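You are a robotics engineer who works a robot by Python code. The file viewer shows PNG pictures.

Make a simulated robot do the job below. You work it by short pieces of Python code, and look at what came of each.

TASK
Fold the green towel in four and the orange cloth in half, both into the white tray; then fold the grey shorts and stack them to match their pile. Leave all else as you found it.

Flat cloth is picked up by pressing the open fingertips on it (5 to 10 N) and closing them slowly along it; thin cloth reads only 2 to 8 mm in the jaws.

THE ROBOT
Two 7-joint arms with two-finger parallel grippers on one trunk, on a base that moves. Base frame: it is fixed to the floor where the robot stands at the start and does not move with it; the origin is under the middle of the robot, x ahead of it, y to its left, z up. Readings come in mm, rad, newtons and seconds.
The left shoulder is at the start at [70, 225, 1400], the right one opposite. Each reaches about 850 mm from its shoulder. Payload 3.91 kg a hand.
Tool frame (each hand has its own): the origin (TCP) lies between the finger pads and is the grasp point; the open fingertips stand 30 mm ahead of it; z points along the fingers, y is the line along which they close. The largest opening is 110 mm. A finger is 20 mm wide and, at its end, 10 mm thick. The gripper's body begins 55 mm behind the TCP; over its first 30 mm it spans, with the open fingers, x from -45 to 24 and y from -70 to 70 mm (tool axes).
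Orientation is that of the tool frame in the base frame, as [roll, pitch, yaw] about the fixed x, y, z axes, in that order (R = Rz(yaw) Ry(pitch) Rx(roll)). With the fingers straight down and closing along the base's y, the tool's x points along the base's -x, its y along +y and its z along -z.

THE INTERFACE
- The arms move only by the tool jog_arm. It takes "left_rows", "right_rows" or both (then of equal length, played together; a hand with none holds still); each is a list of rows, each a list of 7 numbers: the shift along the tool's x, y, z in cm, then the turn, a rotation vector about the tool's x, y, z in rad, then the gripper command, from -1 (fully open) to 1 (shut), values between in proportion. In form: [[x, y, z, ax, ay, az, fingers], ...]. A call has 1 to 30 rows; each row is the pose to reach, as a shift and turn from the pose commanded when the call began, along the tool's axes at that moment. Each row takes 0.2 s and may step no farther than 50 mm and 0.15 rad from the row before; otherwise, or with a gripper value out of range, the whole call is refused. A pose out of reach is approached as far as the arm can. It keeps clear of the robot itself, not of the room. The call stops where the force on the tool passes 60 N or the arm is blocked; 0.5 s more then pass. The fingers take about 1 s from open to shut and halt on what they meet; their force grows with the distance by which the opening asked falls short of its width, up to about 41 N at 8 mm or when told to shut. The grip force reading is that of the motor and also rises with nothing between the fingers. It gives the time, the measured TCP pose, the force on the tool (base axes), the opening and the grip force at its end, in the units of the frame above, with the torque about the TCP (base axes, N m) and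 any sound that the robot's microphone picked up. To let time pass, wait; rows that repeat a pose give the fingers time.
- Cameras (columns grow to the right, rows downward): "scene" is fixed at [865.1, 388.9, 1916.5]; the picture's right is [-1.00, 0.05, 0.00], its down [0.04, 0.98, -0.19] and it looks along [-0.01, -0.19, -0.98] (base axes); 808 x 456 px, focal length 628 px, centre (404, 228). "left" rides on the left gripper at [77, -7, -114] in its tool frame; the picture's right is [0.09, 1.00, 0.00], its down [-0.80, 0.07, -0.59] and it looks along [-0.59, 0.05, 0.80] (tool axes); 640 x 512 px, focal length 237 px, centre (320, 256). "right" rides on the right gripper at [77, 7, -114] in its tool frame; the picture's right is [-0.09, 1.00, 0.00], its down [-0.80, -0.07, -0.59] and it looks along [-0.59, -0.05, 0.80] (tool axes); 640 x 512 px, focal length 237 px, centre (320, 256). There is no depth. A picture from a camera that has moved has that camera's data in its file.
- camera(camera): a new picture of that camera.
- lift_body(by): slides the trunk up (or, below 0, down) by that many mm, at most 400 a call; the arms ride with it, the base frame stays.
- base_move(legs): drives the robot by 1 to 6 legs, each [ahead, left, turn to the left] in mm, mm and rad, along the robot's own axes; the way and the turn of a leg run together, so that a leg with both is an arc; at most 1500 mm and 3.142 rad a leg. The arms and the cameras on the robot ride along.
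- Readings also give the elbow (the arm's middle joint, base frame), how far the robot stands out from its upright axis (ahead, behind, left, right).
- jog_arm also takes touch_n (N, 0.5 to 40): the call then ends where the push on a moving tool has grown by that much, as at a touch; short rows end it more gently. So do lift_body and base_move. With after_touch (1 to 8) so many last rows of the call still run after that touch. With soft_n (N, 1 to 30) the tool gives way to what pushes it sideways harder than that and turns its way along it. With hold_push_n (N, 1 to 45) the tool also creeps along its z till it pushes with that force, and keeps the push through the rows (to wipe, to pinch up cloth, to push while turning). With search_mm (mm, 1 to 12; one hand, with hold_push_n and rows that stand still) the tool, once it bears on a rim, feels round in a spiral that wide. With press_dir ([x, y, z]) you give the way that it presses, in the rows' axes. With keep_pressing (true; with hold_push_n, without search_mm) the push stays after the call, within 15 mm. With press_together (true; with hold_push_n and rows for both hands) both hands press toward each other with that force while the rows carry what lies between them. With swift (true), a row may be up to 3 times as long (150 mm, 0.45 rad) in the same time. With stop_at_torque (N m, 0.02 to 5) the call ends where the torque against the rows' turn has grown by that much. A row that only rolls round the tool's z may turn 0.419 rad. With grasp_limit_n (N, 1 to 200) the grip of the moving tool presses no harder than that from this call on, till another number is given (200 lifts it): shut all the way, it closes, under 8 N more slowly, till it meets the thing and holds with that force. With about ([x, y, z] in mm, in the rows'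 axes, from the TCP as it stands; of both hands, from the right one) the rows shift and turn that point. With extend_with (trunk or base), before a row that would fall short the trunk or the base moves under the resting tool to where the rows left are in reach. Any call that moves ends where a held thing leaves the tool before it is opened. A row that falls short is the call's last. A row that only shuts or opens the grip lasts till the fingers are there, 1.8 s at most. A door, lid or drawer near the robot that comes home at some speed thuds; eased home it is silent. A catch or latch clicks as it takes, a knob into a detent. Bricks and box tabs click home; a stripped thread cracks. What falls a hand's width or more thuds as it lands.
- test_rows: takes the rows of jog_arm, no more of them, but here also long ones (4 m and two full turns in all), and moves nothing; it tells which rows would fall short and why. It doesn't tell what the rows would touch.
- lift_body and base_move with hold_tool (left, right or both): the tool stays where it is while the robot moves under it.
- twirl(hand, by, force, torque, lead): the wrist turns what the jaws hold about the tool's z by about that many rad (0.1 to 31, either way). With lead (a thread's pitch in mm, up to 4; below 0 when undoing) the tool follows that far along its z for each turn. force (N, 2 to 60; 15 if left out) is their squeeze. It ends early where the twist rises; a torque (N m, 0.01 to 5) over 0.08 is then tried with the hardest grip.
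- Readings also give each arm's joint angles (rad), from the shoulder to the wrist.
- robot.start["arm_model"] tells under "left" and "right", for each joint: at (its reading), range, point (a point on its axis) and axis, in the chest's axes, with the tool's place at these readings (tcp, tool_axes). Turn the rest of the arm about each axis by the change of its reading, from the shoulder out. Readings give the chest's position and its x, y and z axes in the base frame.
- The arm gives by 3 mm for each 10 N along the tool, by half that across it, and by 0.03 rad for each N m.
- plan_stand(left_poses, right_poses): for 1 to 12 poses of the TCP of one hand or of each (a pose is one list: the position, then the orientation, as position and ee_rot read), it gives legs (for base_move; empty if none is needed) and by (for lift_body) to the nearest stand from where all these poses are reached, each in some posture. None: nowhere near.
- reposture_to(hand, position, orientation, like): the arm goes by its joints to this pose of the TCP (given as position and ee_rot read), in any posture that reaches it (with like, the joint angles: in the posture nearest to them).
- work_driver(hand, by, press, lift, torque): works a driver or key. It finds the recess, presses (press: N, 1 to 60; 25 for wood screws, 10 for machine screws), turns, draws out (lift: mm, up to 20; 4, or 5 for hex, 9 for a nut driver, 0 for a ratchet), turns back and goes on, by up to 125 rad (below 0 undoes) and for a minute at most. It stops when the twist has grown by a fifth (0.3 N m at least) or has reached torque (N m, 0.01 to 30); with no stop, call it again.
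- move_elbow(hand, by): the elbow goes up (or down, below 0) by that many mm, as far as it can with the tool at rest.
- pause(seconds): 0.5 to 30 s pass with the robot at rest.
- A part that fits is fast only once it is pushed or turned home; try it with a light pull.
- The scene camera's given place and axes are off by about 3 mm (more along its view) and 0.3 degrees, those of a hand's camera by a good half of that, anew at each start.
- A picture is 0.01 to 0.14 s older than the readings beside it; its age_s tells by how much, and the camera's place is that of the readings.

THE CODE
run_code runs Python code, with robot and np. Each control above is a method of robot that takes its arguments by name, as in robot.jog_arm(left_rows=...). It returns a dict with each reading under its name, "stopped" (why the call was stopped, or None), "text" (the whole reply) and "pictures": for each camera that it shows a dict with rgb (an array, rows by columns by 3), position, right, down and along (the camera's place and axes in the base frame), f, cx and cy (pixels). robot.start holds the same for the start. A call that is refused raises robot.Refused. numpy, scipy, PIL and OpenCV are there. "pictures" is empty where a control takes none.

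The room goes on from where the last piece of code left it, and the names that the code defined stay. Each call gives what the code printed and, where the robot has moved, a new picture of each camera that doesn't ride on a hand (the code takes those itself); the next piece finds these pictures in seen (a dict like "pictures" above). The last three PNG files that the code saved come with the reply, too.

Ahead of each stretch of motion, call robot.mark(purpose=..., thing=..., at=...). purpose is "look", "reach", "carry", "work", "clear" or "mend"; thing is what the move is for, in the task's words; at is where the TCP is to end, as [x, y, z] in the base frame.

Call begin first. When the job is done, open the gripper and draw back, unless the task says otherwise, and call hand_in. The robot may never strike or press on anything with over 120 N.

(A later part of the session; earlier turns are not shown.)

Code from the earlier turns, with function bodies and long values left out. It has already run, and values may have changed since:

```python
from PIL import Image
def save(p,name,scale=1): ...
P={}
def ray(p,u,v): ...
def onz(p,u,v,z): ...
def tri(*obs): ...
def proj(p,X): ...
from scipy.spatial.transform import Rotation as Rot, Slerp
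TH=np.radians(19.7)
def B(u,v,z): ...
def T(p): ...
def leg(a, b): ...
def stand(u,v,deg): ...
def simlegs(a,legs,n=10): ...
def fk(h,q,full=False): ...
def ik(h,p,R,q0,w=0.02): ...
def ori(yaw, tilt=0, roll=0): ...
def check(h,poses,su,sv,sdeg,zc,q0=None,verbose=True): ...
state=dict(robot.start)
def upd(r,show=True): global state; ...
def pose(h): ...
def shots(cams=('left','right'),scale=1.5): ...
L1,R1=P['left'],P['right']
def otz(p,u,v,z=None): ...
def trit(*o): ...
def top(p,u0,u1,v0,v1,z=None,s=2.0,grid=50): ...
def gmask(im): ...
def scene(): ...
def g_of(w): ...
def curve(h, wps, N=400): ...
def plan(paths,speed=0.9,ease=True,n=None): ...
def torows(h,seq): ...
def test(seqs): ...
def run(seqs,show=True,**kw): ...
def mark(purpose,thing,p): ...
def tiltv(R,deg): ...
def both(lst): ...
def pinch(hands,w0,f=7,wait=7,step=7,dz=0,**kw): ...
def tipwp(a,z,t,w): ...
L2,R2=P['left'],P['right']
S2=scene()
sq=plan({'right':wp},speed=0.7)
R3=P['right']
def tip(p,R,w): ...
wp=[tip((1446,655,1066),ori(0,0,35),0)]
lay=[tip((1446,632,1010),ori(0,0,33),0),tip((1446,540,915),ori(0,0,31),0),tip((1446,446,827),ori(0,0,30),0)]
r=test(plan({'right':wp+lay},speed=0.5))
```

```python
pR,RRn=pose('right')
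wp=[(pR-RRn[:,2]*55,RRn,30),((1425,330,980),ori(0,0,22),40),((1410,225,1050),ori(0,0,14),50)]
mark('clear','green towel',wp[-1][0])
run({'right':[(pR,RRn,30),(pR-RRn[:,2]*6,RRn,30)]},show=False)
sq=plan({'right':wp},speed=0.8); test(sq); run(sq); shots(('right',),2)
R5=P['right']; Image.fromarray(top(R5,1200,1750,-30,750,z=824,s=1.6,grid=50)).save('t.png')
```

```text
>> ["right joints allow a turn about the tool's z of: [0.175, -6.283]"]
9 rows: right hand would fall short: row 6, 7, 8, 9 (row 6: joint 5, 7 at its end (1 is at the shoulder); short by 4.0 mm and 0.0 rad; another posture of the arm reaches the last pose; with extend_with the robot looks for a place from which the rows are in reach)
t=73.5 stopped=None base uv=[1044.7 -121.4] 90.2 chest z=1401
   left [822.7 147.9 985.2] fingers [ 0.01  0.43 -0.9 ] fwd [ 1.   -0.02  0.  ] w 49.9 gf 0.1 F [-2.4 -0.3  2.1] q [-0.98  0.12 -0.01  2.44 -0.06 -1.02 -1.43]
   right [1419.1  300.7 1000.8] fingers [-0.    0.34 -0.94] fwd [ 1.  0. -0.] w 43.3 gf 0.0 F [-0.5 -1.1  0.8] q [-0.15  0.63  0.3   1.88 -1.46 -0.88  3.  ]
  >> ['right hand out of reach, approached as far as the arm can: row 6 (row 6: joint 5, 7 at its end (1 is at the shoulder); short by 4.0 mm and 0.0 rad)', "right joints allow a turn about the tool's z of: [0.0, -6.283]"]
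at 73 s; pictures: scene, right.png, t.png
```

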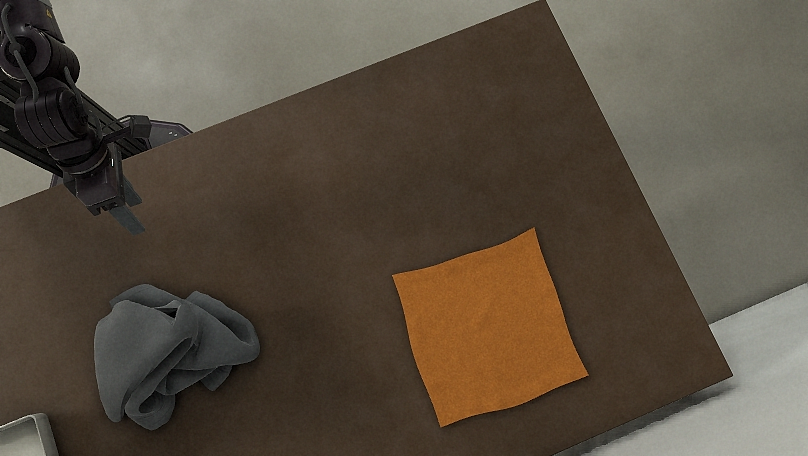

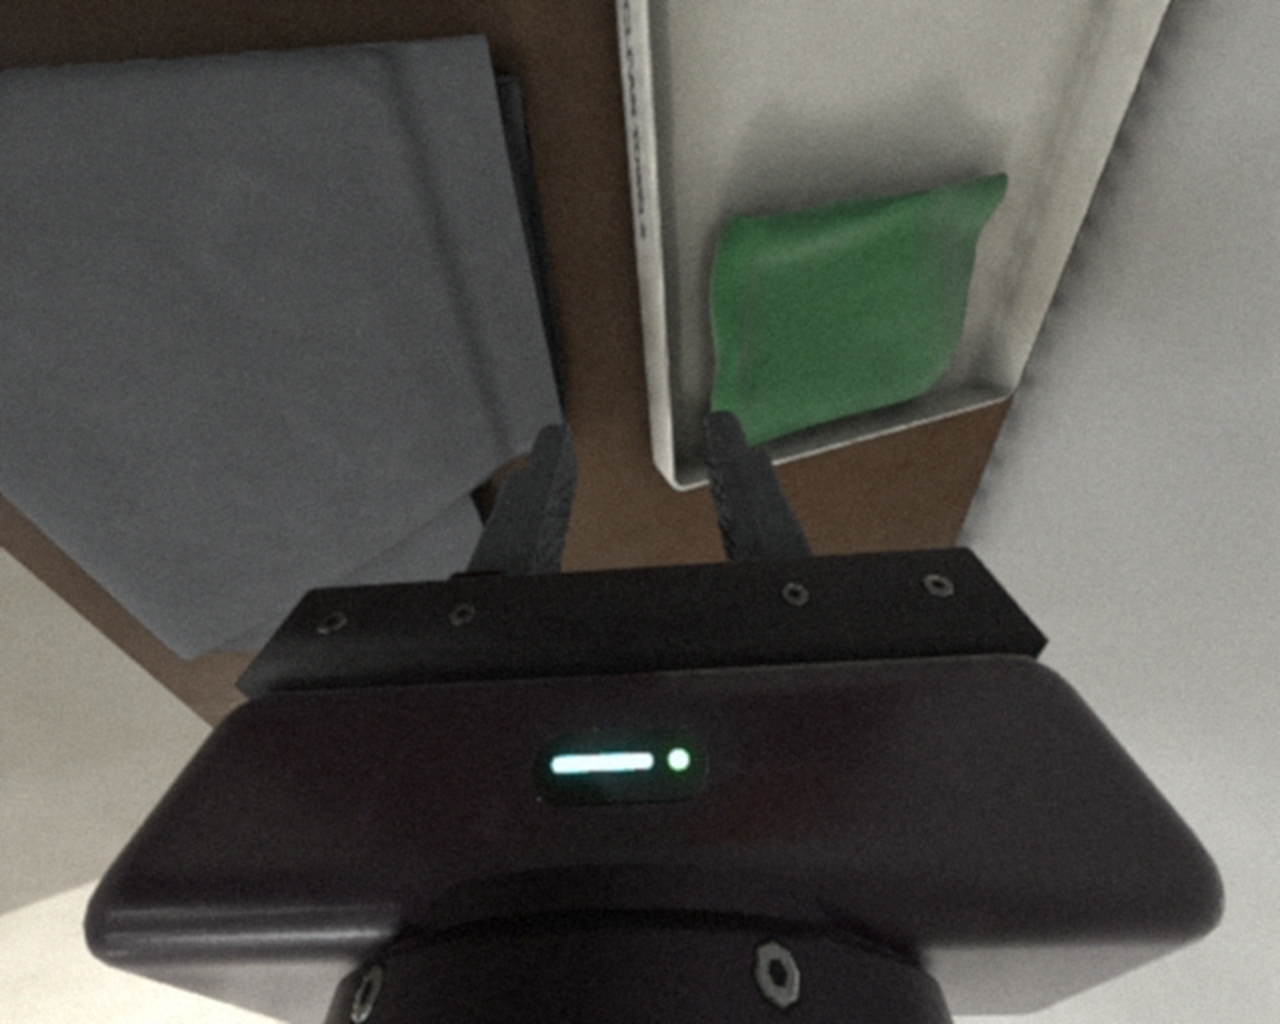

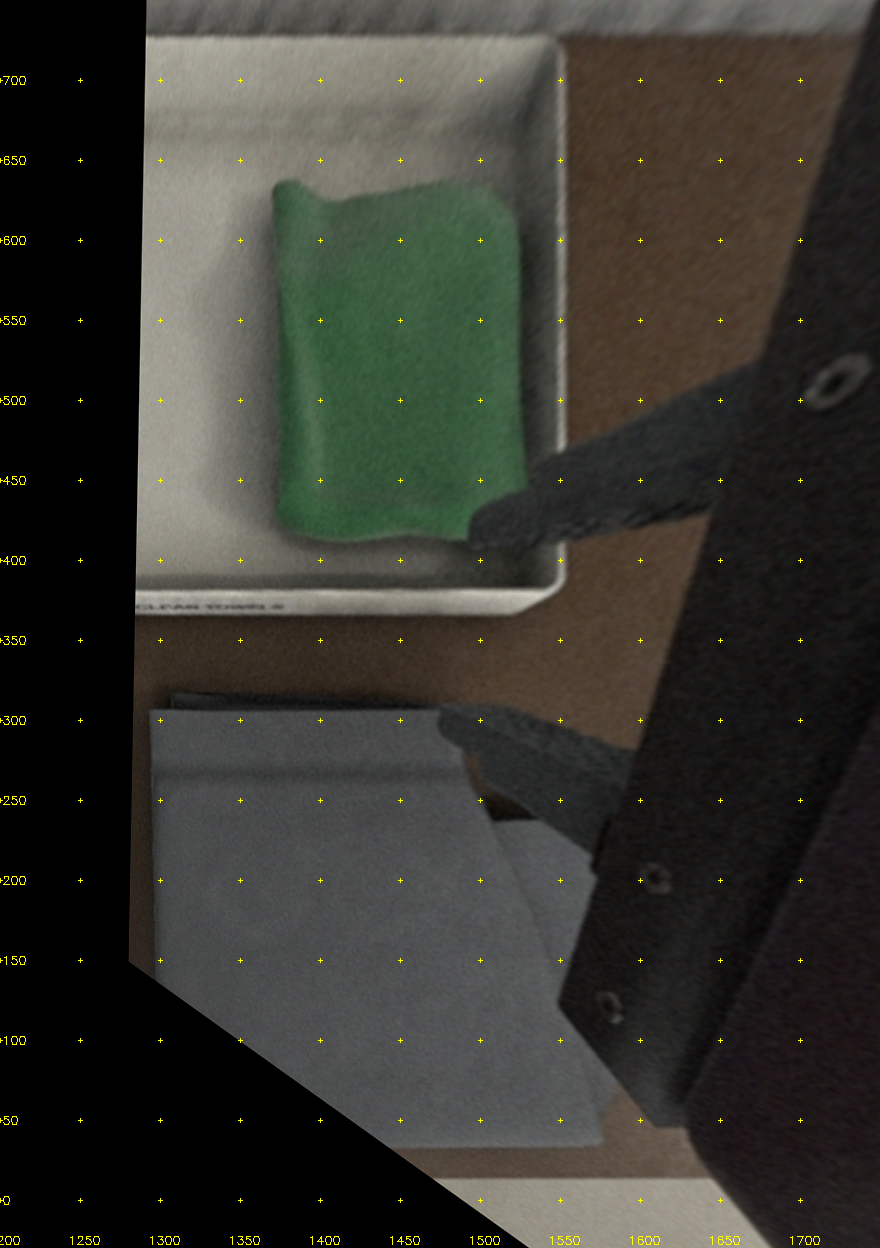

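```python
def here():
    x=state['robot x, y, heading']; t=T([x[0],x[1],0]); return t[0],t[1],np.degrees(x[2]-TH),state['chest position'][2]
def emul(wps,st_):
    u0,v0,d0,z0=here(); u1,v1,d1,z1=st_
    Rz=Rot.from_euler('z',d0-d1,degrees=True).as_matrix()
    return [(Rz@(np.array(p,float)-[u1,v1,z1])+[u0,v0,z0],Rz@R,w) for p,R,w in wps]
def longtest(paths):
    r=robot.test_rows(**{h+'_rows':torows(h,w) for h,w in paths.items()}); return r['text']
def oriv(yaw,pitch,lean):
    # hand with heading yaw, pitched forward, then leaned about the horizontal ridge line (lean>0: fingers point to the left)
    a=np.radians(yaw); return Rot.from_rotvec(np.radians(lean)*np.array([np.cos(a),np.sin(a),0])).as_matrix()@ori(yaw,pitch)
for hd,du,sv,zc,pt in [(100,0,-90,1290,15),(110,50,-85,1290,15),(110,50,-85,1290,20),(120,100,-80,1290,15),(120,100,-80,1260,0),(110,100,-85,1290,15)]:
    st_=(362+du,sv,hd,zc)
    def seq(v):
        return [tip((362,v,900),oriv(90,pt,0),50),tip((362,v,803),oriv(90,pt,0),50),tip((300,v+10,990),oriv(90,pt,0),0),tip((280,v+10,935),oriv(90,pt,5),0),tip((360,v+10,870),oriv(90,pt,20),0),tip((435,v+10,818),oriv(90,pt,30),0)]
    print((hd,du,sv,zc,pt),longtest({'left':emul(seq(430),st_),'right':emul(seq(615),st_)}))
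```

```text
(100, 0, -90, 1290, 15) left hand would fall short: row 5, 6 (row 5: the arm would meet the robot's body; short by 18.0 mm and 0.052 rad; no clear posture reaches the last pose from here; it does with the base 0.0 mm ahead and -200.0 to the left; it does with the tool turned by [0.332, -0.297, -0.262] rad about the base axes; with extend_with the robot looks for a place from which the rows are in reach)
(110, 50, -85, 1290, 15) left hand would fall short: row 5, 6 (row 5: the arm would meet the robot's body; short by 31.0 mm and 0.07 rad; no clear posture reaches the last pose from here; it does with the base 0.0 mm ahead and -100.0 to the left and the trunk moved by -150.0; it does with the tool turned by [0.279, -0.349, -0.262] rad about the base axes; with extend_with the robot looks for a place from which the rows are in reach)
(110, 50, -85, 1290, 20) left hand would fall short: row 1, 5, 6 (row 1: the arm would meet the robot's body; short by 46.0 mm and 0.14 rad; no clear posture reaches the last pose from here; it does with the base 0.0 mm ahead and -100.0 to the left and the trunk moved by -150.0; it does with the tool turned by [0.262, -0.349, -0.297] rad about the base axes; with extend_with the robot looks for a place from which the rows are in reach)
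(120, 100, -80, 1290, 15) left hand would fall short: row 5, 6 (row 5: the arm would meet the robot's body; short by 46.0 mm and 0.105 rad; no clear posture reaches the last pose from here; it does with the base 0.0 mm ahead and -200.0 to the left; with extend_with the robot looks for a place from which the rows are in reach)
(120, 100, -80, 1260, 0) left hand would fall short: row 1, 2, 3, 5, 6 (row 1: the arm would meet the robot's body; short by 29.0 mm and 0.07 rad; no clear posture reaches the last pose from here; it does with the base 0.0 mm ahead and -200.0 to the left; with extend_with the robot looks for a place from which the rows are in reach)
right hand would fall short: row 1, 2, 3, 4 (row 1: joint 5, 7 at its end (1 is at the shoulder); short by 250.0 mm and 1.03 rad; another posture of the arm reaches the last pose; with extend_with the robot looks for a place from which the rows are in reach)
(110, 100, -85, 1290, 15) left hand would fall short: row 6 (row 6: the arm would meet the robot's body; short by 95.0 mm and 0.175 rad; no clear posture reaches the last pose from here; it does with the base 0.0 mm ahead and -100.0 to the left; it does with the tool turned by [-0.07, -0.506, -0.122] rad about the base axes; with extend_with the robot looks for a place from which the rows are in reach)
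at 73 s; pictures: scene
```

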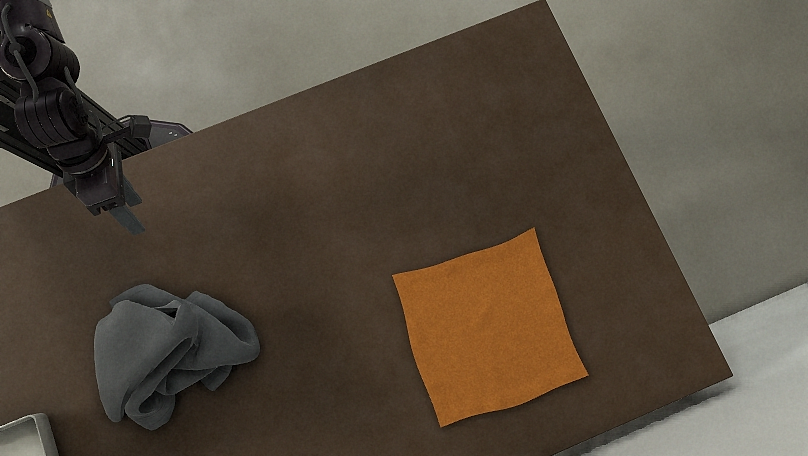

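```python
print('same point:',longtest({'left':[((1045,300,950),ori(90,20),50)],'right':[((1045,300,950),ori(90,20),50)]}))
for hd,uc,sv,zc,pt in [(105,1260,-85,1270,15),(110,1250,-80,1270,15),(115,1280,-80,1270,15),(115,1280,-80,1270,10),(120,1300,-80,1260,10),(110,1280,-80,1270,20)]:
    st_=(uc,sv,hd,zc)
    def seq(v):
        return [tip((1280,v-10,900),oriv(90,pt,0),50),tip((1280,v-10,803),oriv(90,pt,0),50),tip((1330,v,990),oriv(90,pt,0),0),tip((1330,v,935),oriv(90,pt,-5),0),tip((1260,v,870),oriv(90,pt,-15),0),tip((1195,v,818),oriv(90,pt,-25),0)]
    print((hd,uc,sv,zc,pt),longtest({'left':emul(seq(445),st_),'right':emul(seq(625),st_)}))
```

```text
same point: left hand would fall short: row 1 (row 1: the arm would meet the robot's body; short by 41.0 mm and 0.244 rad; another posture of the arm reaches the last pose; with extend_with the robot looks for a place from which the rows are in reach)
right hand would fall short: row 1 (row 1: the arm would meet the other arm; short by 43.0 mm and 0.175 rad; another posture of the arm reaches the last pose; with extend_with the robot looks for a place from which the rows are in reach)
(105, 1260, -85, 1270, 15) left hand would fall short: row 1, 2, 3, 4, 5, 6 (row 1: the arm would meet the robot's body; short by 226.0 mm and 0.698 rad; another posture of the arm reaches the last pose; with extend_with the robot looks for a place from which the rows are in reach)
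right hand would fall short: row 6 (row 6: the arm is stretched; short by 28.0 mm and 0.052 rad; the last pose is in reach with the trunk moved by -100.0 mm; with extend_with the robot looks for a place from which the rows are in reach)
(110, 1250, -80, 1270, 15) left hand would fall short: row 1, 2, 3, 4, 5, 6 (row 1: the arm would meet the robot's body; short by 257.0 mm and 0.698 rad; another posture of the arm reaches the last pose; with extend_with the robot looks for a place from which the rows are in reach)
(115, 1280, -80, 1270, 15) left hand would fall short: row 1, 2, 3, 4, 5, 6 (row 1: the arm would meet the robot's body; short by 255.0 mm and 0.628 rad; another posture of the arm reaches the last pose; with extend_with the robot looks for a place from which the rows are in reach)
(115, 1280, -80, 1270, 10) left hand would fall short: row 1, 2, 3, 4, 5, 6 (row 1: the arm would meet the robot's body; short by 277.0 mm and 0.681 rad; another posture of the arm reaches the last pose; with extend_with the robot looks for a place from which the rows are in reach)
right hand would fall short: row 6 (row 6: the arm is stretched; short by 5.0 mm and 0.0 rad; the last pose is in reach with the trunk moved by -50.0 mm; with extend_with the robot looks for a place from which the rows are in reach)
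(120, 1300, -80, 1260, 10) left hand would fall short: row 1, 2, 3, 4, 5, 6 (row 1: the arm would meet the robot's body; short by 294.0 mm and 0.663 rad; another posture of the arm reaches the last pose; with extend_with the robot looks for a place from which the rows are in reach)
right hand would fall short: row 6 (row 6: joint 3 at its end (1 is at the shoulder); short by 45.0 mm and 0.087 rad; another posture of the arm reaches the last pose; with extend_with the robot looks for a place from which the rows are in reach)
(110, 1280, -80, 1270, 20) left hand would fall short: row 1, 2, 3, 4, 5, 6 (row 1: the arm would meet the robot's body; short by 56.0 mm and 0.157 rad; another posture of the arm reaches the last pose; with extend_with the robot looks for a place from which the rows are in reach)
right hand would fall short: row 6 (row 6: the arm would meet the other arm; short by 27.0 mm and 0.052 rad; another posture of the arm reaches the last pose; with extend_with the robot looks for a place from which the rows are in reach)
at 73 s; pictures: scene
```

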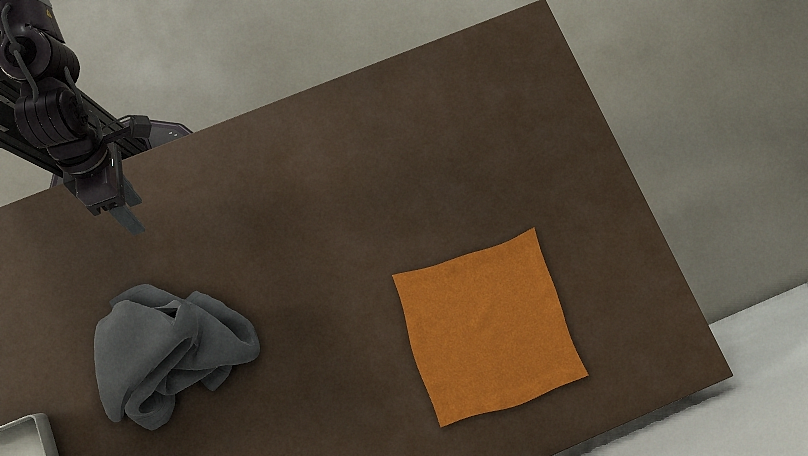

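```python
preL=[((830,190,980),oriv(45,15,30),50),((860,230,980),ori(115,35),50)]
preR=[((1350,300,1000),oriv(45,15,25),50),((1280,320,1000),ori(70,30),50)]
for hd,uc,sv,zc,pt in [(105,1240,-85,1270,15),(110,1250,-80,1270,15),(110,1250,-80,1270,20),(115,1260,-80,1270,15),(115,1260,-80,1290,15),(115,1260,-80,1270,10),(120,1280,-80,1270,15)]:
    st_=(uc,sv,hd,zc)
    def seq(v):
        return [tip((1280,v-10,900),oriv(90,pt,0),50),tip((1280,v-10,803),oriv(90,pt,0),50),tip((1330,v,990),oriv(90,pt,0),0),tip((1330,v,935),oriv(90,pt,-5),0),tip((1260,v,870),oriv(90,pt,-15),0),tip((1195,v,818),oriv(90,pt,-25),0)]
    print((hd,uc,sv,zc,pt),longtest({'left':preL+emul(seq(445),st_),'right':preR+emul(seq(625),st_)}))
```

```text
(105, 1240, -85, 1270, 15) left hand would fall short: row 3, 4, 5, 6, 7, 8 (row 3: the arm would meet the robot's body; short by 64.0 mm and 0.14 rad; another posture of the arm reaches the last pose; with extend_with the robot looks for a place from which the rows are in reach)
right hand would fall short: row 8 (row 8: the arm would meet the other arm; short by 40.0 mm and 0.087 rad; the last pose is in reach with the trunk moved by -50.0 mm; with extend_with the robot looks for a place from which the rows are in reach)
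(110, 1250, -80, 1270, 15) left hand would fall short: row 3, 4, 5, 6, 7, 8 (row 3: the arm would meet the robot's body; short by 81.0 mm and 0.175 rad; another posture of the arm reaches the last pose; with extend_with the robot looks for a place from which the rows are in reach)
right hand would fall short: row 8 (row 8: the arm would meet the other arm; short by 12.0 mm and 0.017 rad; another posture of the arm reaches the last pose; with extend_with the robot looks for a place from which the rows are in reach)
(110, 1250, -80, 1270, 20) left hand would fall short: row 3, 4, 5, 6, 7, 8 (row 3: the arm would meet the robot's body; short by 71.0 mm and 0.14 rad; another posture of the arm reaches the last pose; with extend_with the robot looks for a place from which the rows are in reach)
right hand would fall short: row 8 (row 8: the arm would meet the other arm; short by 7.0 mm and 0.017 rad; another posture of the arm reaches the last pose; with extend_with the robot looks for a place from which the rows are in reach)
(115, 1260, -80, 1270, 15) left hand would fall short: row 3, 4, 5, 6, 7, 8 (row 3: the arm would meet the robot's body; short by 101.0 mm and 0.227 rad; another posture of the arm reaches the last pose; with extend_with the robot looks for a place from which the rows are in reach)
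(115, 1260, -80, 1290, 15) left hand would fall short: row 3, 4, 5, 6, 7, 8 (row 3: the arm would meet the robot's body; short by 105.0 mm and 0.227 rad; another posture of the arm reaches the last pose; with extend_with the robot looks for a place from which the rows are in reach)
(115, 1260, -80, 1270, 10) left hand would fall short: row 3, 4, 5, 6, 7, 8 (row 3: the arm would meet the robot's body; short by 112.0 mm and 0.262 rad; another posture of the arm reaches the last pose; with extend_with the robot looks for a place from which the rows are in reach)
right hand would fall short: row 8 (row 8: joint 3 at its end (1 is at the shoulder); short by 50.0 mm and 0.105 rad; another posture of the arm reaches the last pose; with extend_with the robot looks for a place from which the rows are in reach)
(120, 1280, -80, 1270, 15) left hand would fall short: row 3, 4, 5, 6, 7, 8 (row 3: the arm would meet the robot's body; short by 116.0 mm and 0.262 rad; another posture of the arm reaches the last pose; with extend_with the robot looks for a place from which the rows are in reach)
at 73 s; pictures: scene
```

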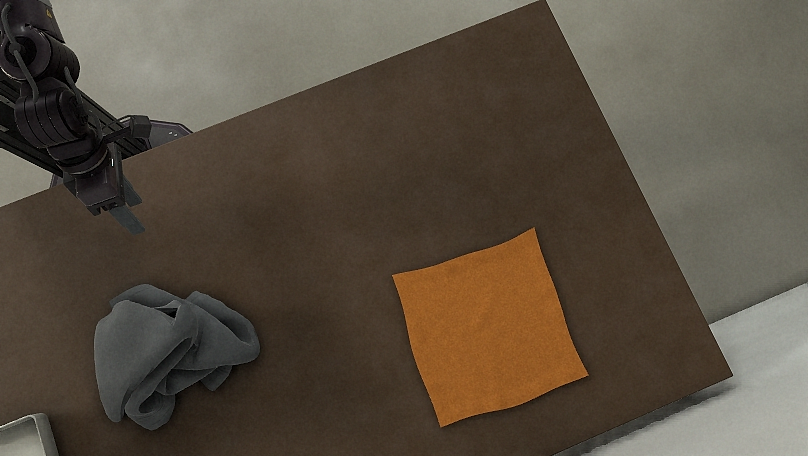

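```python
import itertools,re
def short(t): return 'OK' if 'every row' in t else ' | '.join(l[:5]+re.search(r'row ([\d, ]+)\(',l).group(1)+re.search(r'\(row \d+: (.*?); short by ([\d.]+)',l).group(0)[7:] for l in t.split('\n') if 'fall short' in l)
for hd,uc,zc,pt,dirn in itertools.product((92,100),(1220,1270,1320),(1270,),(15,22),(-1,1)):
    st_=(uc,-80,hd,zc)
    def seq(v):
        if dirn<0: l=[tip((1325,v,985),oriv(90,pt,0),0),tip((1320,v,935),oriv(90,pt,-5),0),tip((1255,v,870),oriv(90,pt,-15),0),tip((1190,v,818),oriv(90,pt,-22),0)]
        else: l=[tip((1160,v,985),oriv(90,pt,0),0),tip((1170,v,935),oriv(90,pt,5),0),tip((1235,v,870),oriv(90,pt,15),0),tip((1300,v,818),oriv(90,pt,22),0)]
        return [tip((uc,v-10,900),oriv(90,pt,0),50),tip((uc,v-10,803),oriv(90,pt,0),50)]+l
    print((hd,uc,zc,pt,dirn),short(longtest({'left':preL+emul(seq(445),st_),'right':preR+emul(seq(625),st_)})))
```

```text
(92, 1220, 1270, 15, -1) left 3  the arm would meet the robot's body; short by 57.0 | right8  the arm is stretched; short by 64.0
(92, 1220, 1270, 15, 1) left 3, 8  the arm would meet the robot's body; short by 57.0
(92, 1220, 1270, 22, -1) right8  the arm is stretched; short by 41.0
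(92, 1220, 1270, 22, 1) left 8  the arm would meet the robot's body; short by 9.0
(92, 1270, 1270, 15, -1) left 3  the arm would meet the robot's body; short by 57.0 | right7, 8  the arm would meet the robot's body; short by 14.0
(92, 1270, 1270, 15, 1) left 3, 8  the arm would meet the robot's body; short by 57.0 | right5, 6  the arm would meet the robot's body; short by 53.0
(92, 1270, 1270, 22, -1) right8  the arm is stretched; short by 76.0
(92, 1270, 1270, 22, 1) OK
(92, 1320, 1270, 15, -1) left 3  the arm would meet the robot's body; short by 57.0 | right7, 8  the arm is stretched; short by 50.0
(92, 1320, 1270, 15, 1) left 3, 8  the arm would meet the robot's body; short by 57.0 | right5, 6, 7  the arm would meet the robot's body; short by 141.0
(92, 1320, 1270, 22, -1) right7, 8  the arm would meet the robot's body; short by 27.0
(92, 1320, 1270, 22, 1) right5, 6  the arm would meet the robot's body; short by 83.0
(100, 1220, 1270, 15, -1) left 3, 4, 5, 6, 7, 8  the arm would meet the robot's body; short by 67.0 | right8  the arm would meet the other arm; short by 47.0
(100, 1220, 1270, 15, 1) left 3, 4, 5, 6, 7, 8  the arm would meet the robot's body; short by 67.0
(100, 1220, 1270, 22, -1) left 4, 5  the arm would meet the robot's body; short by 79.0
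(100, 1220, 1270, 22, 1) left 4, 8  the arm would meet the robot's body; short by 79.0
(100, 1270, 1270, 15, -1) left 3, 4, 5, 6, 7, 8  the arm would meet the robot's body; short by 67.0 | right8  the arm would meet the other arm; short by 76.0
(100, 1270, 1270, 15, 1) left 3, 4, 5, 6, 8  the arm would meet the robot's body; short by 67.0
(100, 1270, 1270, 22, -1) left 4  the arm would meet the robot's body; short by 79.0 | right8  the arm is stretched; short by 27.0
(100, 1270, 1270, 22, 1) left 4, 8  the arm would meet the robot's body; short by 79.0
(100, 1320, 1270, 15, -1) left 3, 4, 5, 6, 7  the arm would meet the robot's body; short by 67.0 | right7, 8  the arm would meet the other arm; short by 24.0
(100, 1320, 1270, 15, 1) left 3, 4, 5, 6  the arm would meet the robot's body; short by 67.0
(100, 1320, 1270, 22, -1) left 4  the arm would meet the robot's body; short by 79.0 | right8  the arm is stretched; short by 62.0
(100, 1320, 1270, 22, 1) left 4  the arm would meet the robot's body; short by 79.0
at 73 s; pictures: scene
```

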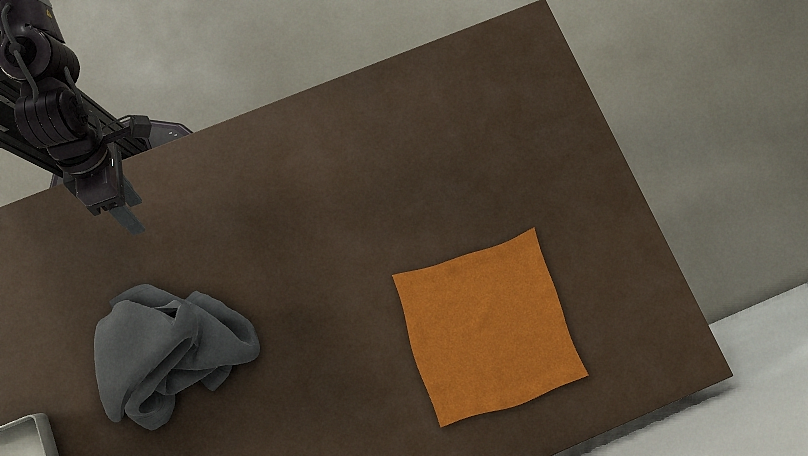

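```python
print('heap top',trit((S2,176,306),(L2,280+630/5,60+520/5)))
for z in (870,890,910): print(z,otz(S2,178,309,z),otz(L2,280+630/5,60+530/5,z))
for hd,uc,zc,pt in itertools.product((88,93),(1240,1270,1300),(1270,1310),(25,30)):
    st_=(uc,-80,hd,zc)
    def seq(v):
        l=[tip((uc-40,v,1040),oriv(90,pt,0),0),tip((1160,v,985),oriv(90,pt,0),0),tip((1175,v,935),oriv(90,pt,5),0),tip((1240,v,870),oriv(90,pt,15),0),tip((1305,v,818),oriv(90,pt,22),0)]
        return [tip((uc-30,v-10,900),oriv(88,pt,0),50),tip((uc-30,v-10,803),oriv(88,pt,0),50)]+l
    print((hd,uc,zc,pt),short(longtest({'left':preL+emul(seq(447),st_),'right':preR+emul(seq(623),st_)})))
```

```text
heap top (array([823.5, 301.3, 886.8]), [9.7, 9.7])
870 [837.3 302.9 870. ] [821.6 316.7 870. ]
890 [831.2 306.8 890. ] [814.3 296.2 890. ]
910 [825.  310.7 910. ] [807.  275.7 910. ]
(88, 1240, 1270, 25) OK
(88, 1240, 1270, 30) OK
(88, 1240, 1310, 25) right4  the arm would meet the robot's body; short by 35.0
(88, 1240, 1310, 30) right4  the arm would meet the robot's body; short by 12.0
(88, 1270, 1270, 25) right6, 7  the arm would meet the robot's body; short by 29.0
(88, 1270, 1270, 30) right6  the arm would meet the robot's body; short by 4.0
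(88, 1270, 1310, 25) right4, 6, 7  the arm would meet the robot's body; short by 35.0
(88, 1270, 1310, 30) right4, 6  the arm would meet the robot's body; short by 12.0
(88, 1300, 1270, 25) right6, 7  the arm would meet the robot's body; short by 61.0
(88, 1300, 1270, 30) right6, 7  the arm would meet the robot's body; short by 38.0
(88, 1300, 1310, 25) right4, 6, 7, 8  the arm would meet the robot's body; short by 35.0
(88, 1300, 1310, 30) right4, 6, 7  the arm would meet the robot's body; short by 12.0
(93, 1240, 1270, 25) OK
(93, 1240, 1270, 30) OK
(93, 1240, 1310, 25) OK
(93, 1240, 1310, 30) OK
(93, 1270, 1270, 25) OK
(93, 1270, 1270, 30) OK
(93, 1270, 1310, 25) OK
(93, 1270, 1310, 30) OK
(93, 1300, 1270, 25) right6  the arm would meet the robot's body; short by 7.0
(93, 1300, 1270, 30) OK
(93, 1300, 1310, 25) right6  the arm would meet the robot's body; short by 12.0
(93, 1300, 1310, 30) OK
at 73 s; pictures: scene
```

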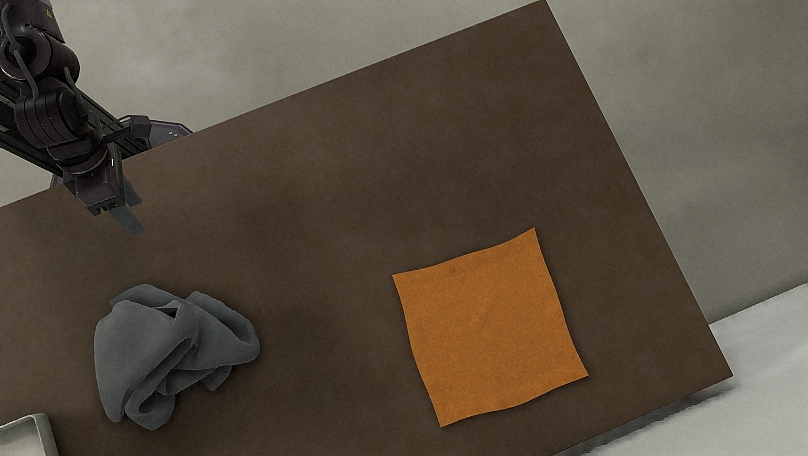

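```python
def omask(im):
    im=im.astype(int); return (im[...,0]>im[...,1]*1.35)&(im[...,0]>105)
m=omask(top(scene(),150,600,340,720,z=805,grid=0))
mid=[]
for v in range(400,650,20):
    c=np.where(m[int((720-v)*2)])[0]; mid.append((v,150+(c.min()+c.max()+1)/4,(c.max()-c.min()+1)/2))
mid=np.array(mid);print(mid); co=np.polyfit(mid[:,0],mid[:,1],1); print(np.polyval(co,[434,610]),90-np.degrees(np.arctan(co[0])))
c=np.where(m[:,int((362-150)*2)])[0];print(720-c.max()/2,720-c.min()/2)
mark('reach','orange cloth',(362,522,836))
r=upd(robot.base_move(legs=[leg(state['robot x, y, heading'],stand(385,-85,89.5))]))
shots()
```

```text
[[400.  352.5 270. ]
 [420.  354.5 267. ]
 [440.  357.2 266.5]
 [460.  359.8 268.5]
 [480.  362.  271. ]
 [500.  364.8 274.5]
 [520.  366.8 274.5]
 [540.  368.5 274. ]
 [560.  370.2 271.5]
 [580.  371.5 268. ]
 [600.  372.2 265.5]
 [620.  372.8 265.5]
 [640.  373.5 268. ]]
[357.2 373.3] 84.77683291025275
393.5 666.5
t=77.4 stopped=None base uv=[390.3 -84.3] 89.5 chest z=1401
   left [174.4 187.7 985.4] fingers [ 0.02  0.43 -0.9 ] fwd [ 1.   -0.04  0.  ] w 49.9 gf 0.0 F [-0.4  0.7  0.2] q [-0.98  0.12 -0.01  2.44 -0.06 -1.02 -1.43]
   right [ 773.3  330.3 1000.6] fingers [ 0.    0.34 -0.94] fwd [ 1.   -0.02 -0.  ] w 43.3 gf 0.1 F [-1.1 -0.4  1.3] q [-0.15  0.63  0.31  1.88 -1.46 -0.88  3.01]
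at 77 s; pictures: scene, left.png, right.png
```

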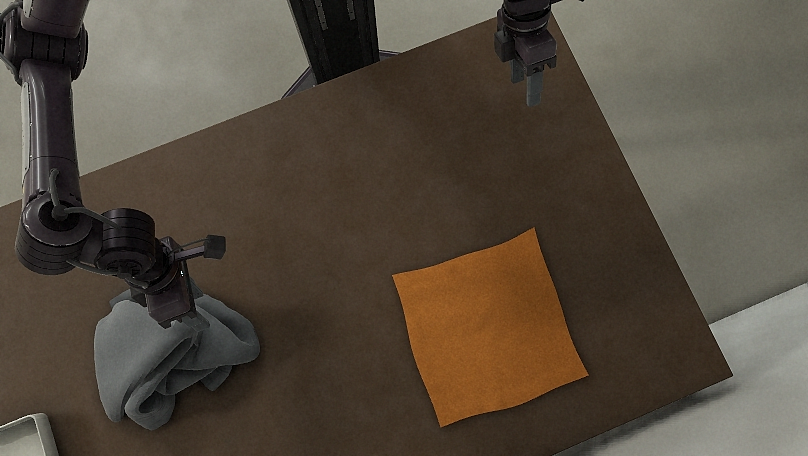

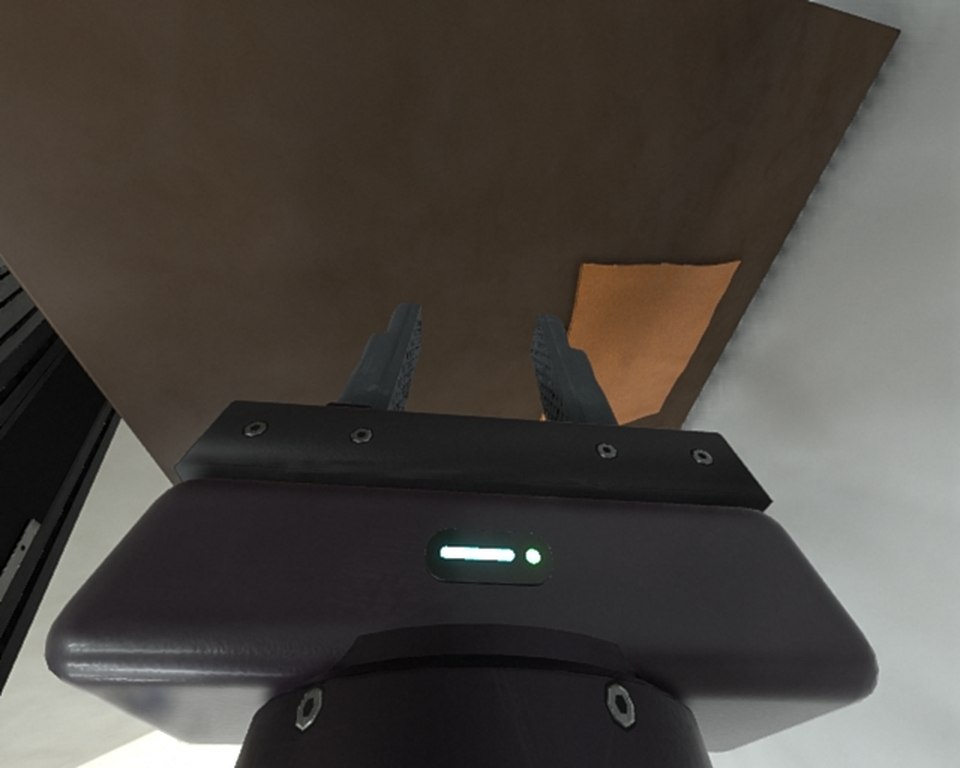

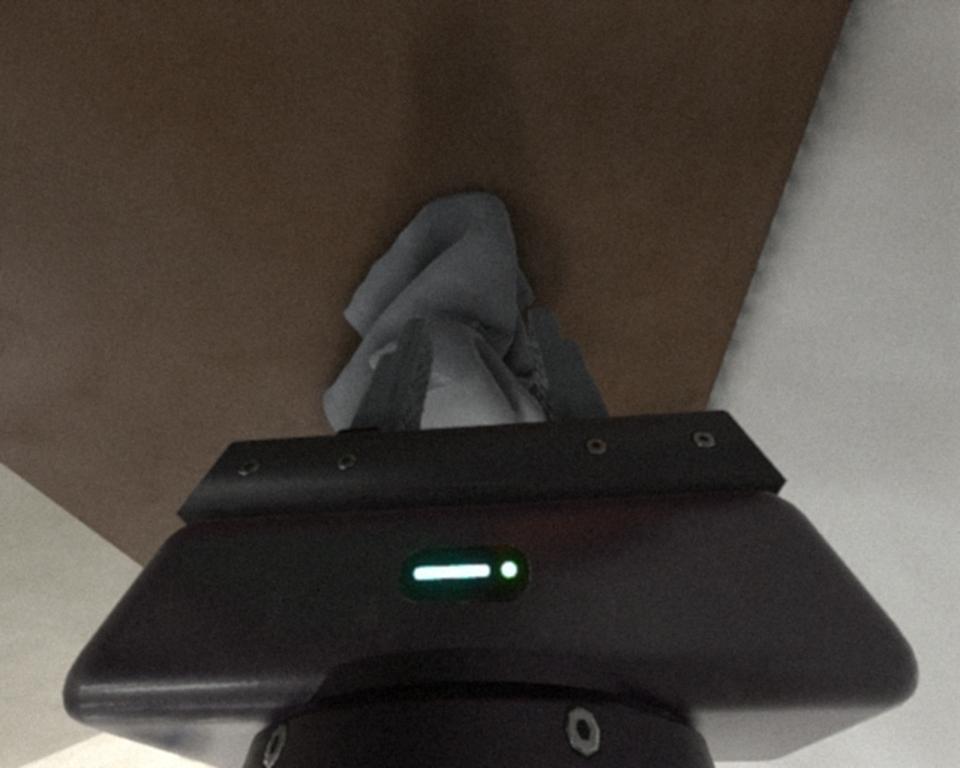

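```python
L6,R6=P['left'],P['right']
RO=oriv(85,26,0)
ap={'left':[((215,255,985),oriv(50,18,22),50),((300,360,975),oriv(90,30,0),50),tip((358,447,932),RO,50)],
    'right':[((680,400,1010),oriv(40,14,15),50),((500,530,985),oriv(75,27,0),50),tip((373.5,623,932),RO,50)]}
sq=plan(ap); print(short(test(sq)['text']))
u0,v0,d0,z0=here()
def rest(u,v,vt,uc,hd=94):
    a=emul([tip((u,v,808),RO,50),tip((u,v,1040),RO,0)],(u0,v0,d0,z0-110))
    b=emul([tip((1160,vt,985),oriv(90,26,0),0),tip((1175,vt,935),oriv(90,26,5),0),tip((1240,vt,870),oriv(90,26,12),0),tip((1305,vt,820),oriv(90,26,18),0)],(uc,-80,hd,z0-110))
    return a+b
for uc in(1235,1255,1275):
    print(uc,short(longtest({'left':ap['left']+rest(358,447,452,uc),'right':ap['right']+rest(373.5,623,628,uc)})))
```

```text
17 rows: every row is in reach
OK
1235 right4  the arm would meet the robot's body; short by 13.0
1255 right4  the arm would meet the robot's body; short by 13.0
1275 right4  the arm would meet the robot's body; short by 13.0
at 77 s; pictures: scene
```

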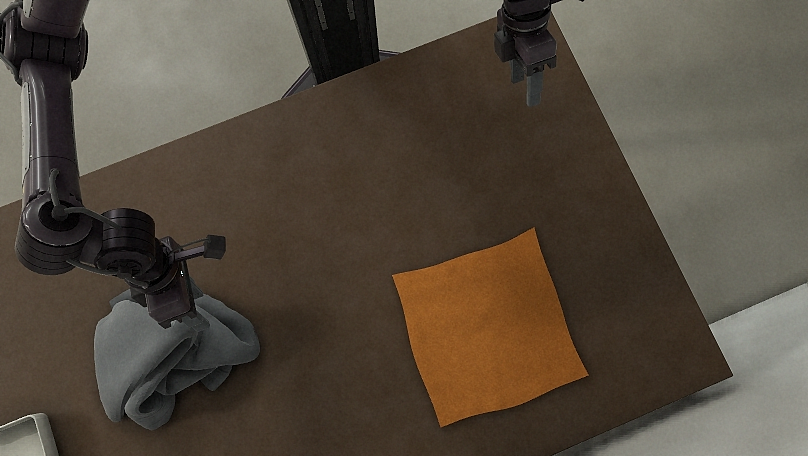

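```python
def rest(u,v,vt,uc,dz,hd=94):
    a=emul([tip((u,v,803),RO,50),tip((u+15,v,1035),RO,0)],(u0,v0,d0,z0-dz))
    b=emul([tip((1160,vt,985),oriv(90,26,0),0),tip((1175,vt,935),oriv(90,26,5),0),tip((1240,vt,870),oriv(90,26,12),0),tip((1305,vt,820),oriv(90,26,18),0)],(uc,-80,hd,z0-dz))
    return a+b
for dz in(130,145,160):
    ap={'left':[((215,255,985),oriv(50,18,22),50),((300,360,985),oriv(90,30,0),50),tip((358,447,820+dz),RO,50)],
    'right':[((680,400,1010),oriv(40,14,15),50),((500,530,1000),oriv(75,27,0),50),tip((373.5,623,820+dz),RO,50)]}
    for uc in(1235,1255,1275):
        print(dz,uc,short(longtest({'left':ap['left']+rest(358,447,452,uc,dz),'right':ap['right']+rest(373.5,623,628,uc,dz)})))
```

```text
130 1235 OK
130 1255 OK
130 1275 OK
145 1235 OK
145 1255 OK
145 1275 OK
160 1235 left 9  the arm would meet the robot's body; short by 19.0
160 1255 OK
160 1275 OK
at 77 s; pictures: scene
```

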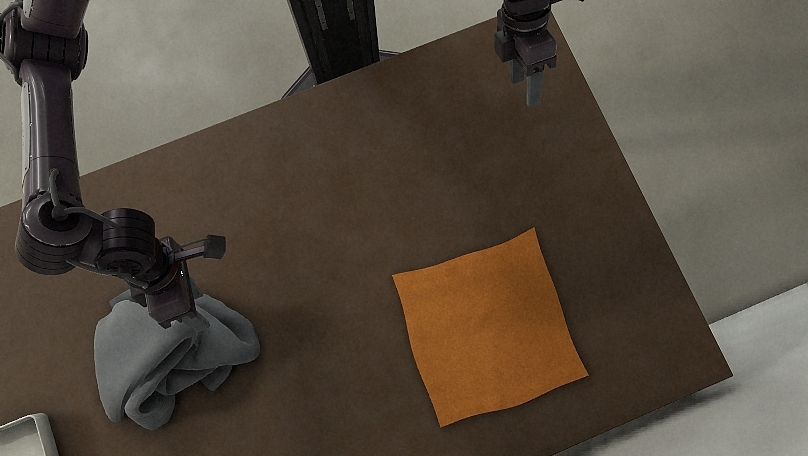

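```python
def go(paths,speed=0.9,**kw):
    sq=plan(paths,speed=speed); r=test(sq)
    if 'every row' not in r['text']: raise RuntimeError('not in reach')
    return run(sq,**kw)
dz=140
ap={'left':[((215,255,985),oriv(50,18,22),50),((300,360,985),oriv(90,30,0),50),tip((358,447,820+dz),RO,50)],
    'right':[((680,400,1010),oriv(40,14,15),50),((500,530,1000),oriv(75,27,0),50),tip((373.5,623,820+dz),RO,50)]}
mark('reach','orange cloth',tip((358,447,820),RO,50)[0])
go(ap)
print(state['left_elbow'],state['right_elbow'])
upd(robot.lift_body(by=-dz)); shots()
for c in('left','right'):
    m=omask(top(P[c],150,600,340,720,z=805,grid=0)); p,R=pose(c)
    print(c,p+30*R[:,2],[(v,float(150+np.where(m[(720-v)*2])[0].min()/2),float(150+np.where(m[(720-v)*2])[0].max()/2)) for v in(420,445,470,590,610,630) if m[(720-v)*2].any()])
```

```text
17 rows: every row is in reach
t=82.5 stopped=None base uv=[390.1 -84.3] 89.5 chest z=1400
   left [353.9 434.4 986.9] fingers [ 0.04  0.44 -0.9 ] fwd [0.08 0.9  0.44] w 49.9 gf 0.0 F [-1.2 -0.7 -0.1] q [ 0.13 -0.12 -0.58  1.62  0.93 -1.26 -0.45]
   right [371.8 609.  986.5] fingers [ 0.04  0.43 -0.9 ] fwd [0.08 0.9  0.43] w 50.3 gf 0.0 F [-1.  -1.3  1.1] q [ 1.09 -0.19 -1.    0.41 -0.64 -0.85  1.51]
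  >> ["left joints allow a turn about the tool's z of: [6.109, 0.0]", "right joints allow a turn about the tool's z of: [2.094, -4.712]"]
[747.0, -151.0, 1109.0] [990.0, 153.0, 1275.0]
t=84.7 stopped=None base uv=[390.1 -84.3] 89.5 chest z=1261
   left [353.5 433.3 847.7] fingers [ 0.04  0.44 -0.9 ] fwd [0.08 0.89 0.44] w 49.9 gf 0.1 F [-0.4 -1.1  1.1] q [ 0.13 -0.12 -0.58  1.62  0.92 -1.26 -0.44]
   right [371.2 609.3 848. ] fingers [ 0.04  0.43 -0.9 ] fwd [0.08 0.9  0.44] w 50.3 gf 0.1 F [ 0.2 -1.   2.1] q [ 1.09 -0.2  -0.99  0.4  -0.63 -0.85  1.5 ]
left [354.7 446.4 820.8] [(420, 220.0, 484.5), (445, 223.0, 488.0), (470, 225.5, 492.5)]
right [372.5 622.4 821. ] [(590, 234.5, 504.0), (610, 235.5, 503.5), (630, 235.5, 504.0)]
at 85 s; pictures: scene, left.png, right.png
```

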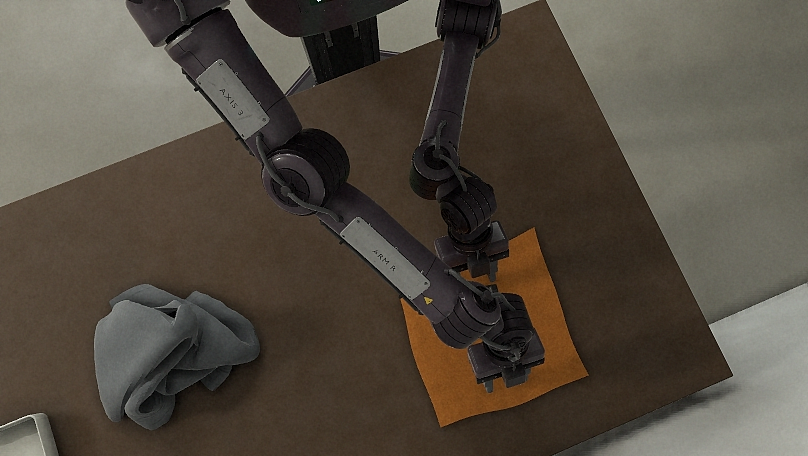

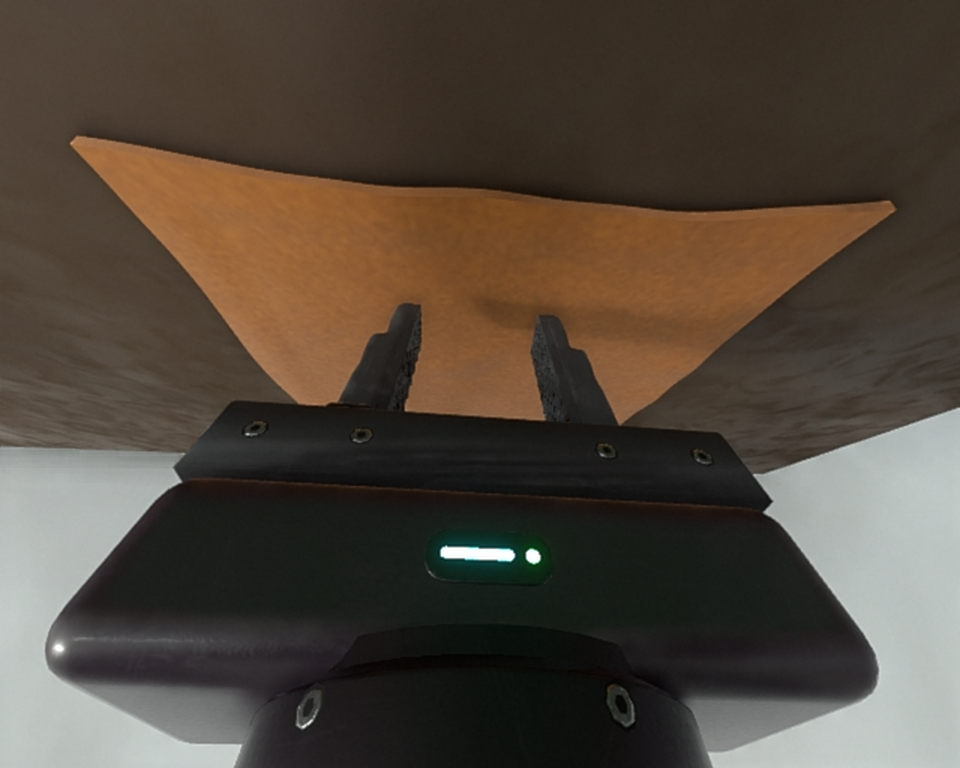

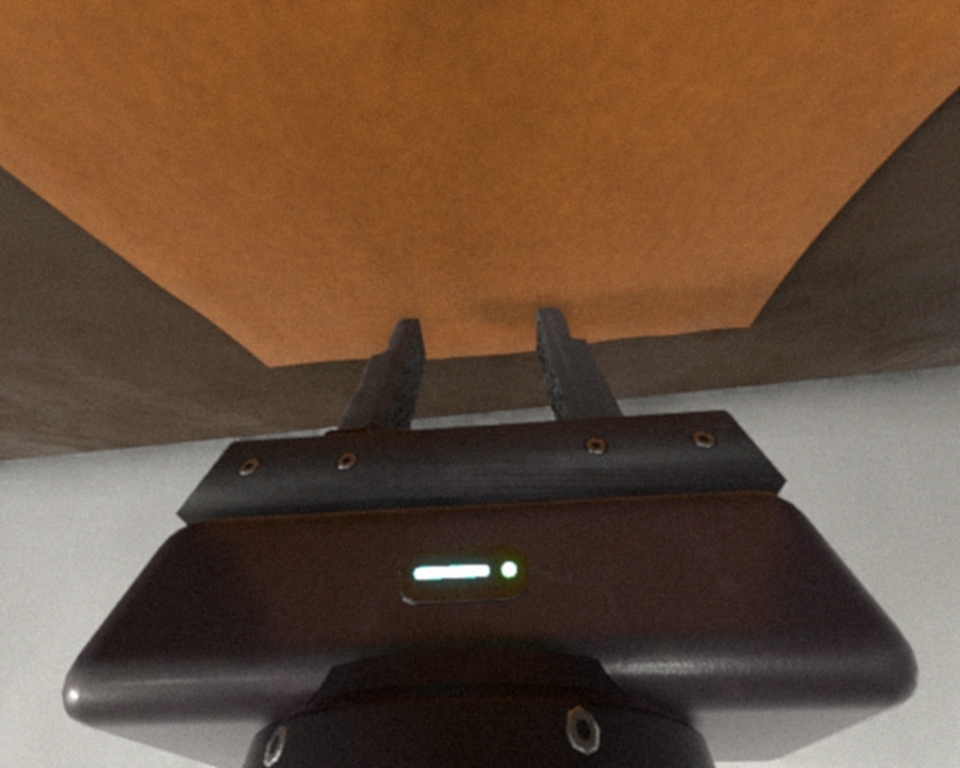

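```python
p,R=pose('left'); pd=[float(x) for x in R.T@np.array([0,0,-1.])]; print(np.round(pd,2))
mark('work','orange cloth',(353,433,836))
pinch(['left','right'],50,f=7,wait=7,step=9,press_dir=pd)
shots()
for c in('left','right'):
    m=omask(top(P[c],150,600,340,720,z=805,grid=0)); p,R=pose(c)
    print(c,p+30*R[:,2],[(v,float(150+np.where(m[(720-v)*2])[0].min()/2),float(150+np.where(m[(720-v)*2])[0].max()/2)) for v in(420,445,470,590,610,630) if m[(720-v)*2].any()])
```

```text
[ 0.4 -0.   0.9]
t=93.3 stopped=None base uv=[390.1 -84.3] 89.5 chest z=1261
   left [353.8 433.9 833.5] fingers [ 0.04  0.44 -0.9 ] fwd [0.08 0.89 0.44] w 4.7 gf 8.5 F [-2.3 -0.   7.6] q [ 0.1  -0.15 -0.53  1.58  0.86 -1.21 -0.43]
   right [369.4 609.3 834.7] fingers [ 0.04  0.44 -0.9 ] fwd [0.08 0.89 0.44] w 4.7 gf 8.0 F [-0.6 -3.3  7.1] q [ 1.09 -0.25 -0.99  0.29 -0.56 -0.8   1.43]
  >> ['left_mean force: [-0.89, -0.75, 5.15]', 'right_mean force: [0.33, -2.19, 5.3]', "left joints allow a turn about the tool's z of: [6.109, 0.0]", "right joints allow a turn about the tool's z of: [1.745, -4.538]"]
left [354.9 447.1 806.6] [(420, 235.0, 471.5), (445, 237.5, 474.5), (470, 239.5, 479.5)]
right [370.6 622.6 807.8] [(590, 246.5, 490.5), (610, 248.0, 489.5), (630, 248.0, 490.5)]
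at 93 s; pictures: scene, left.png, right.png
```

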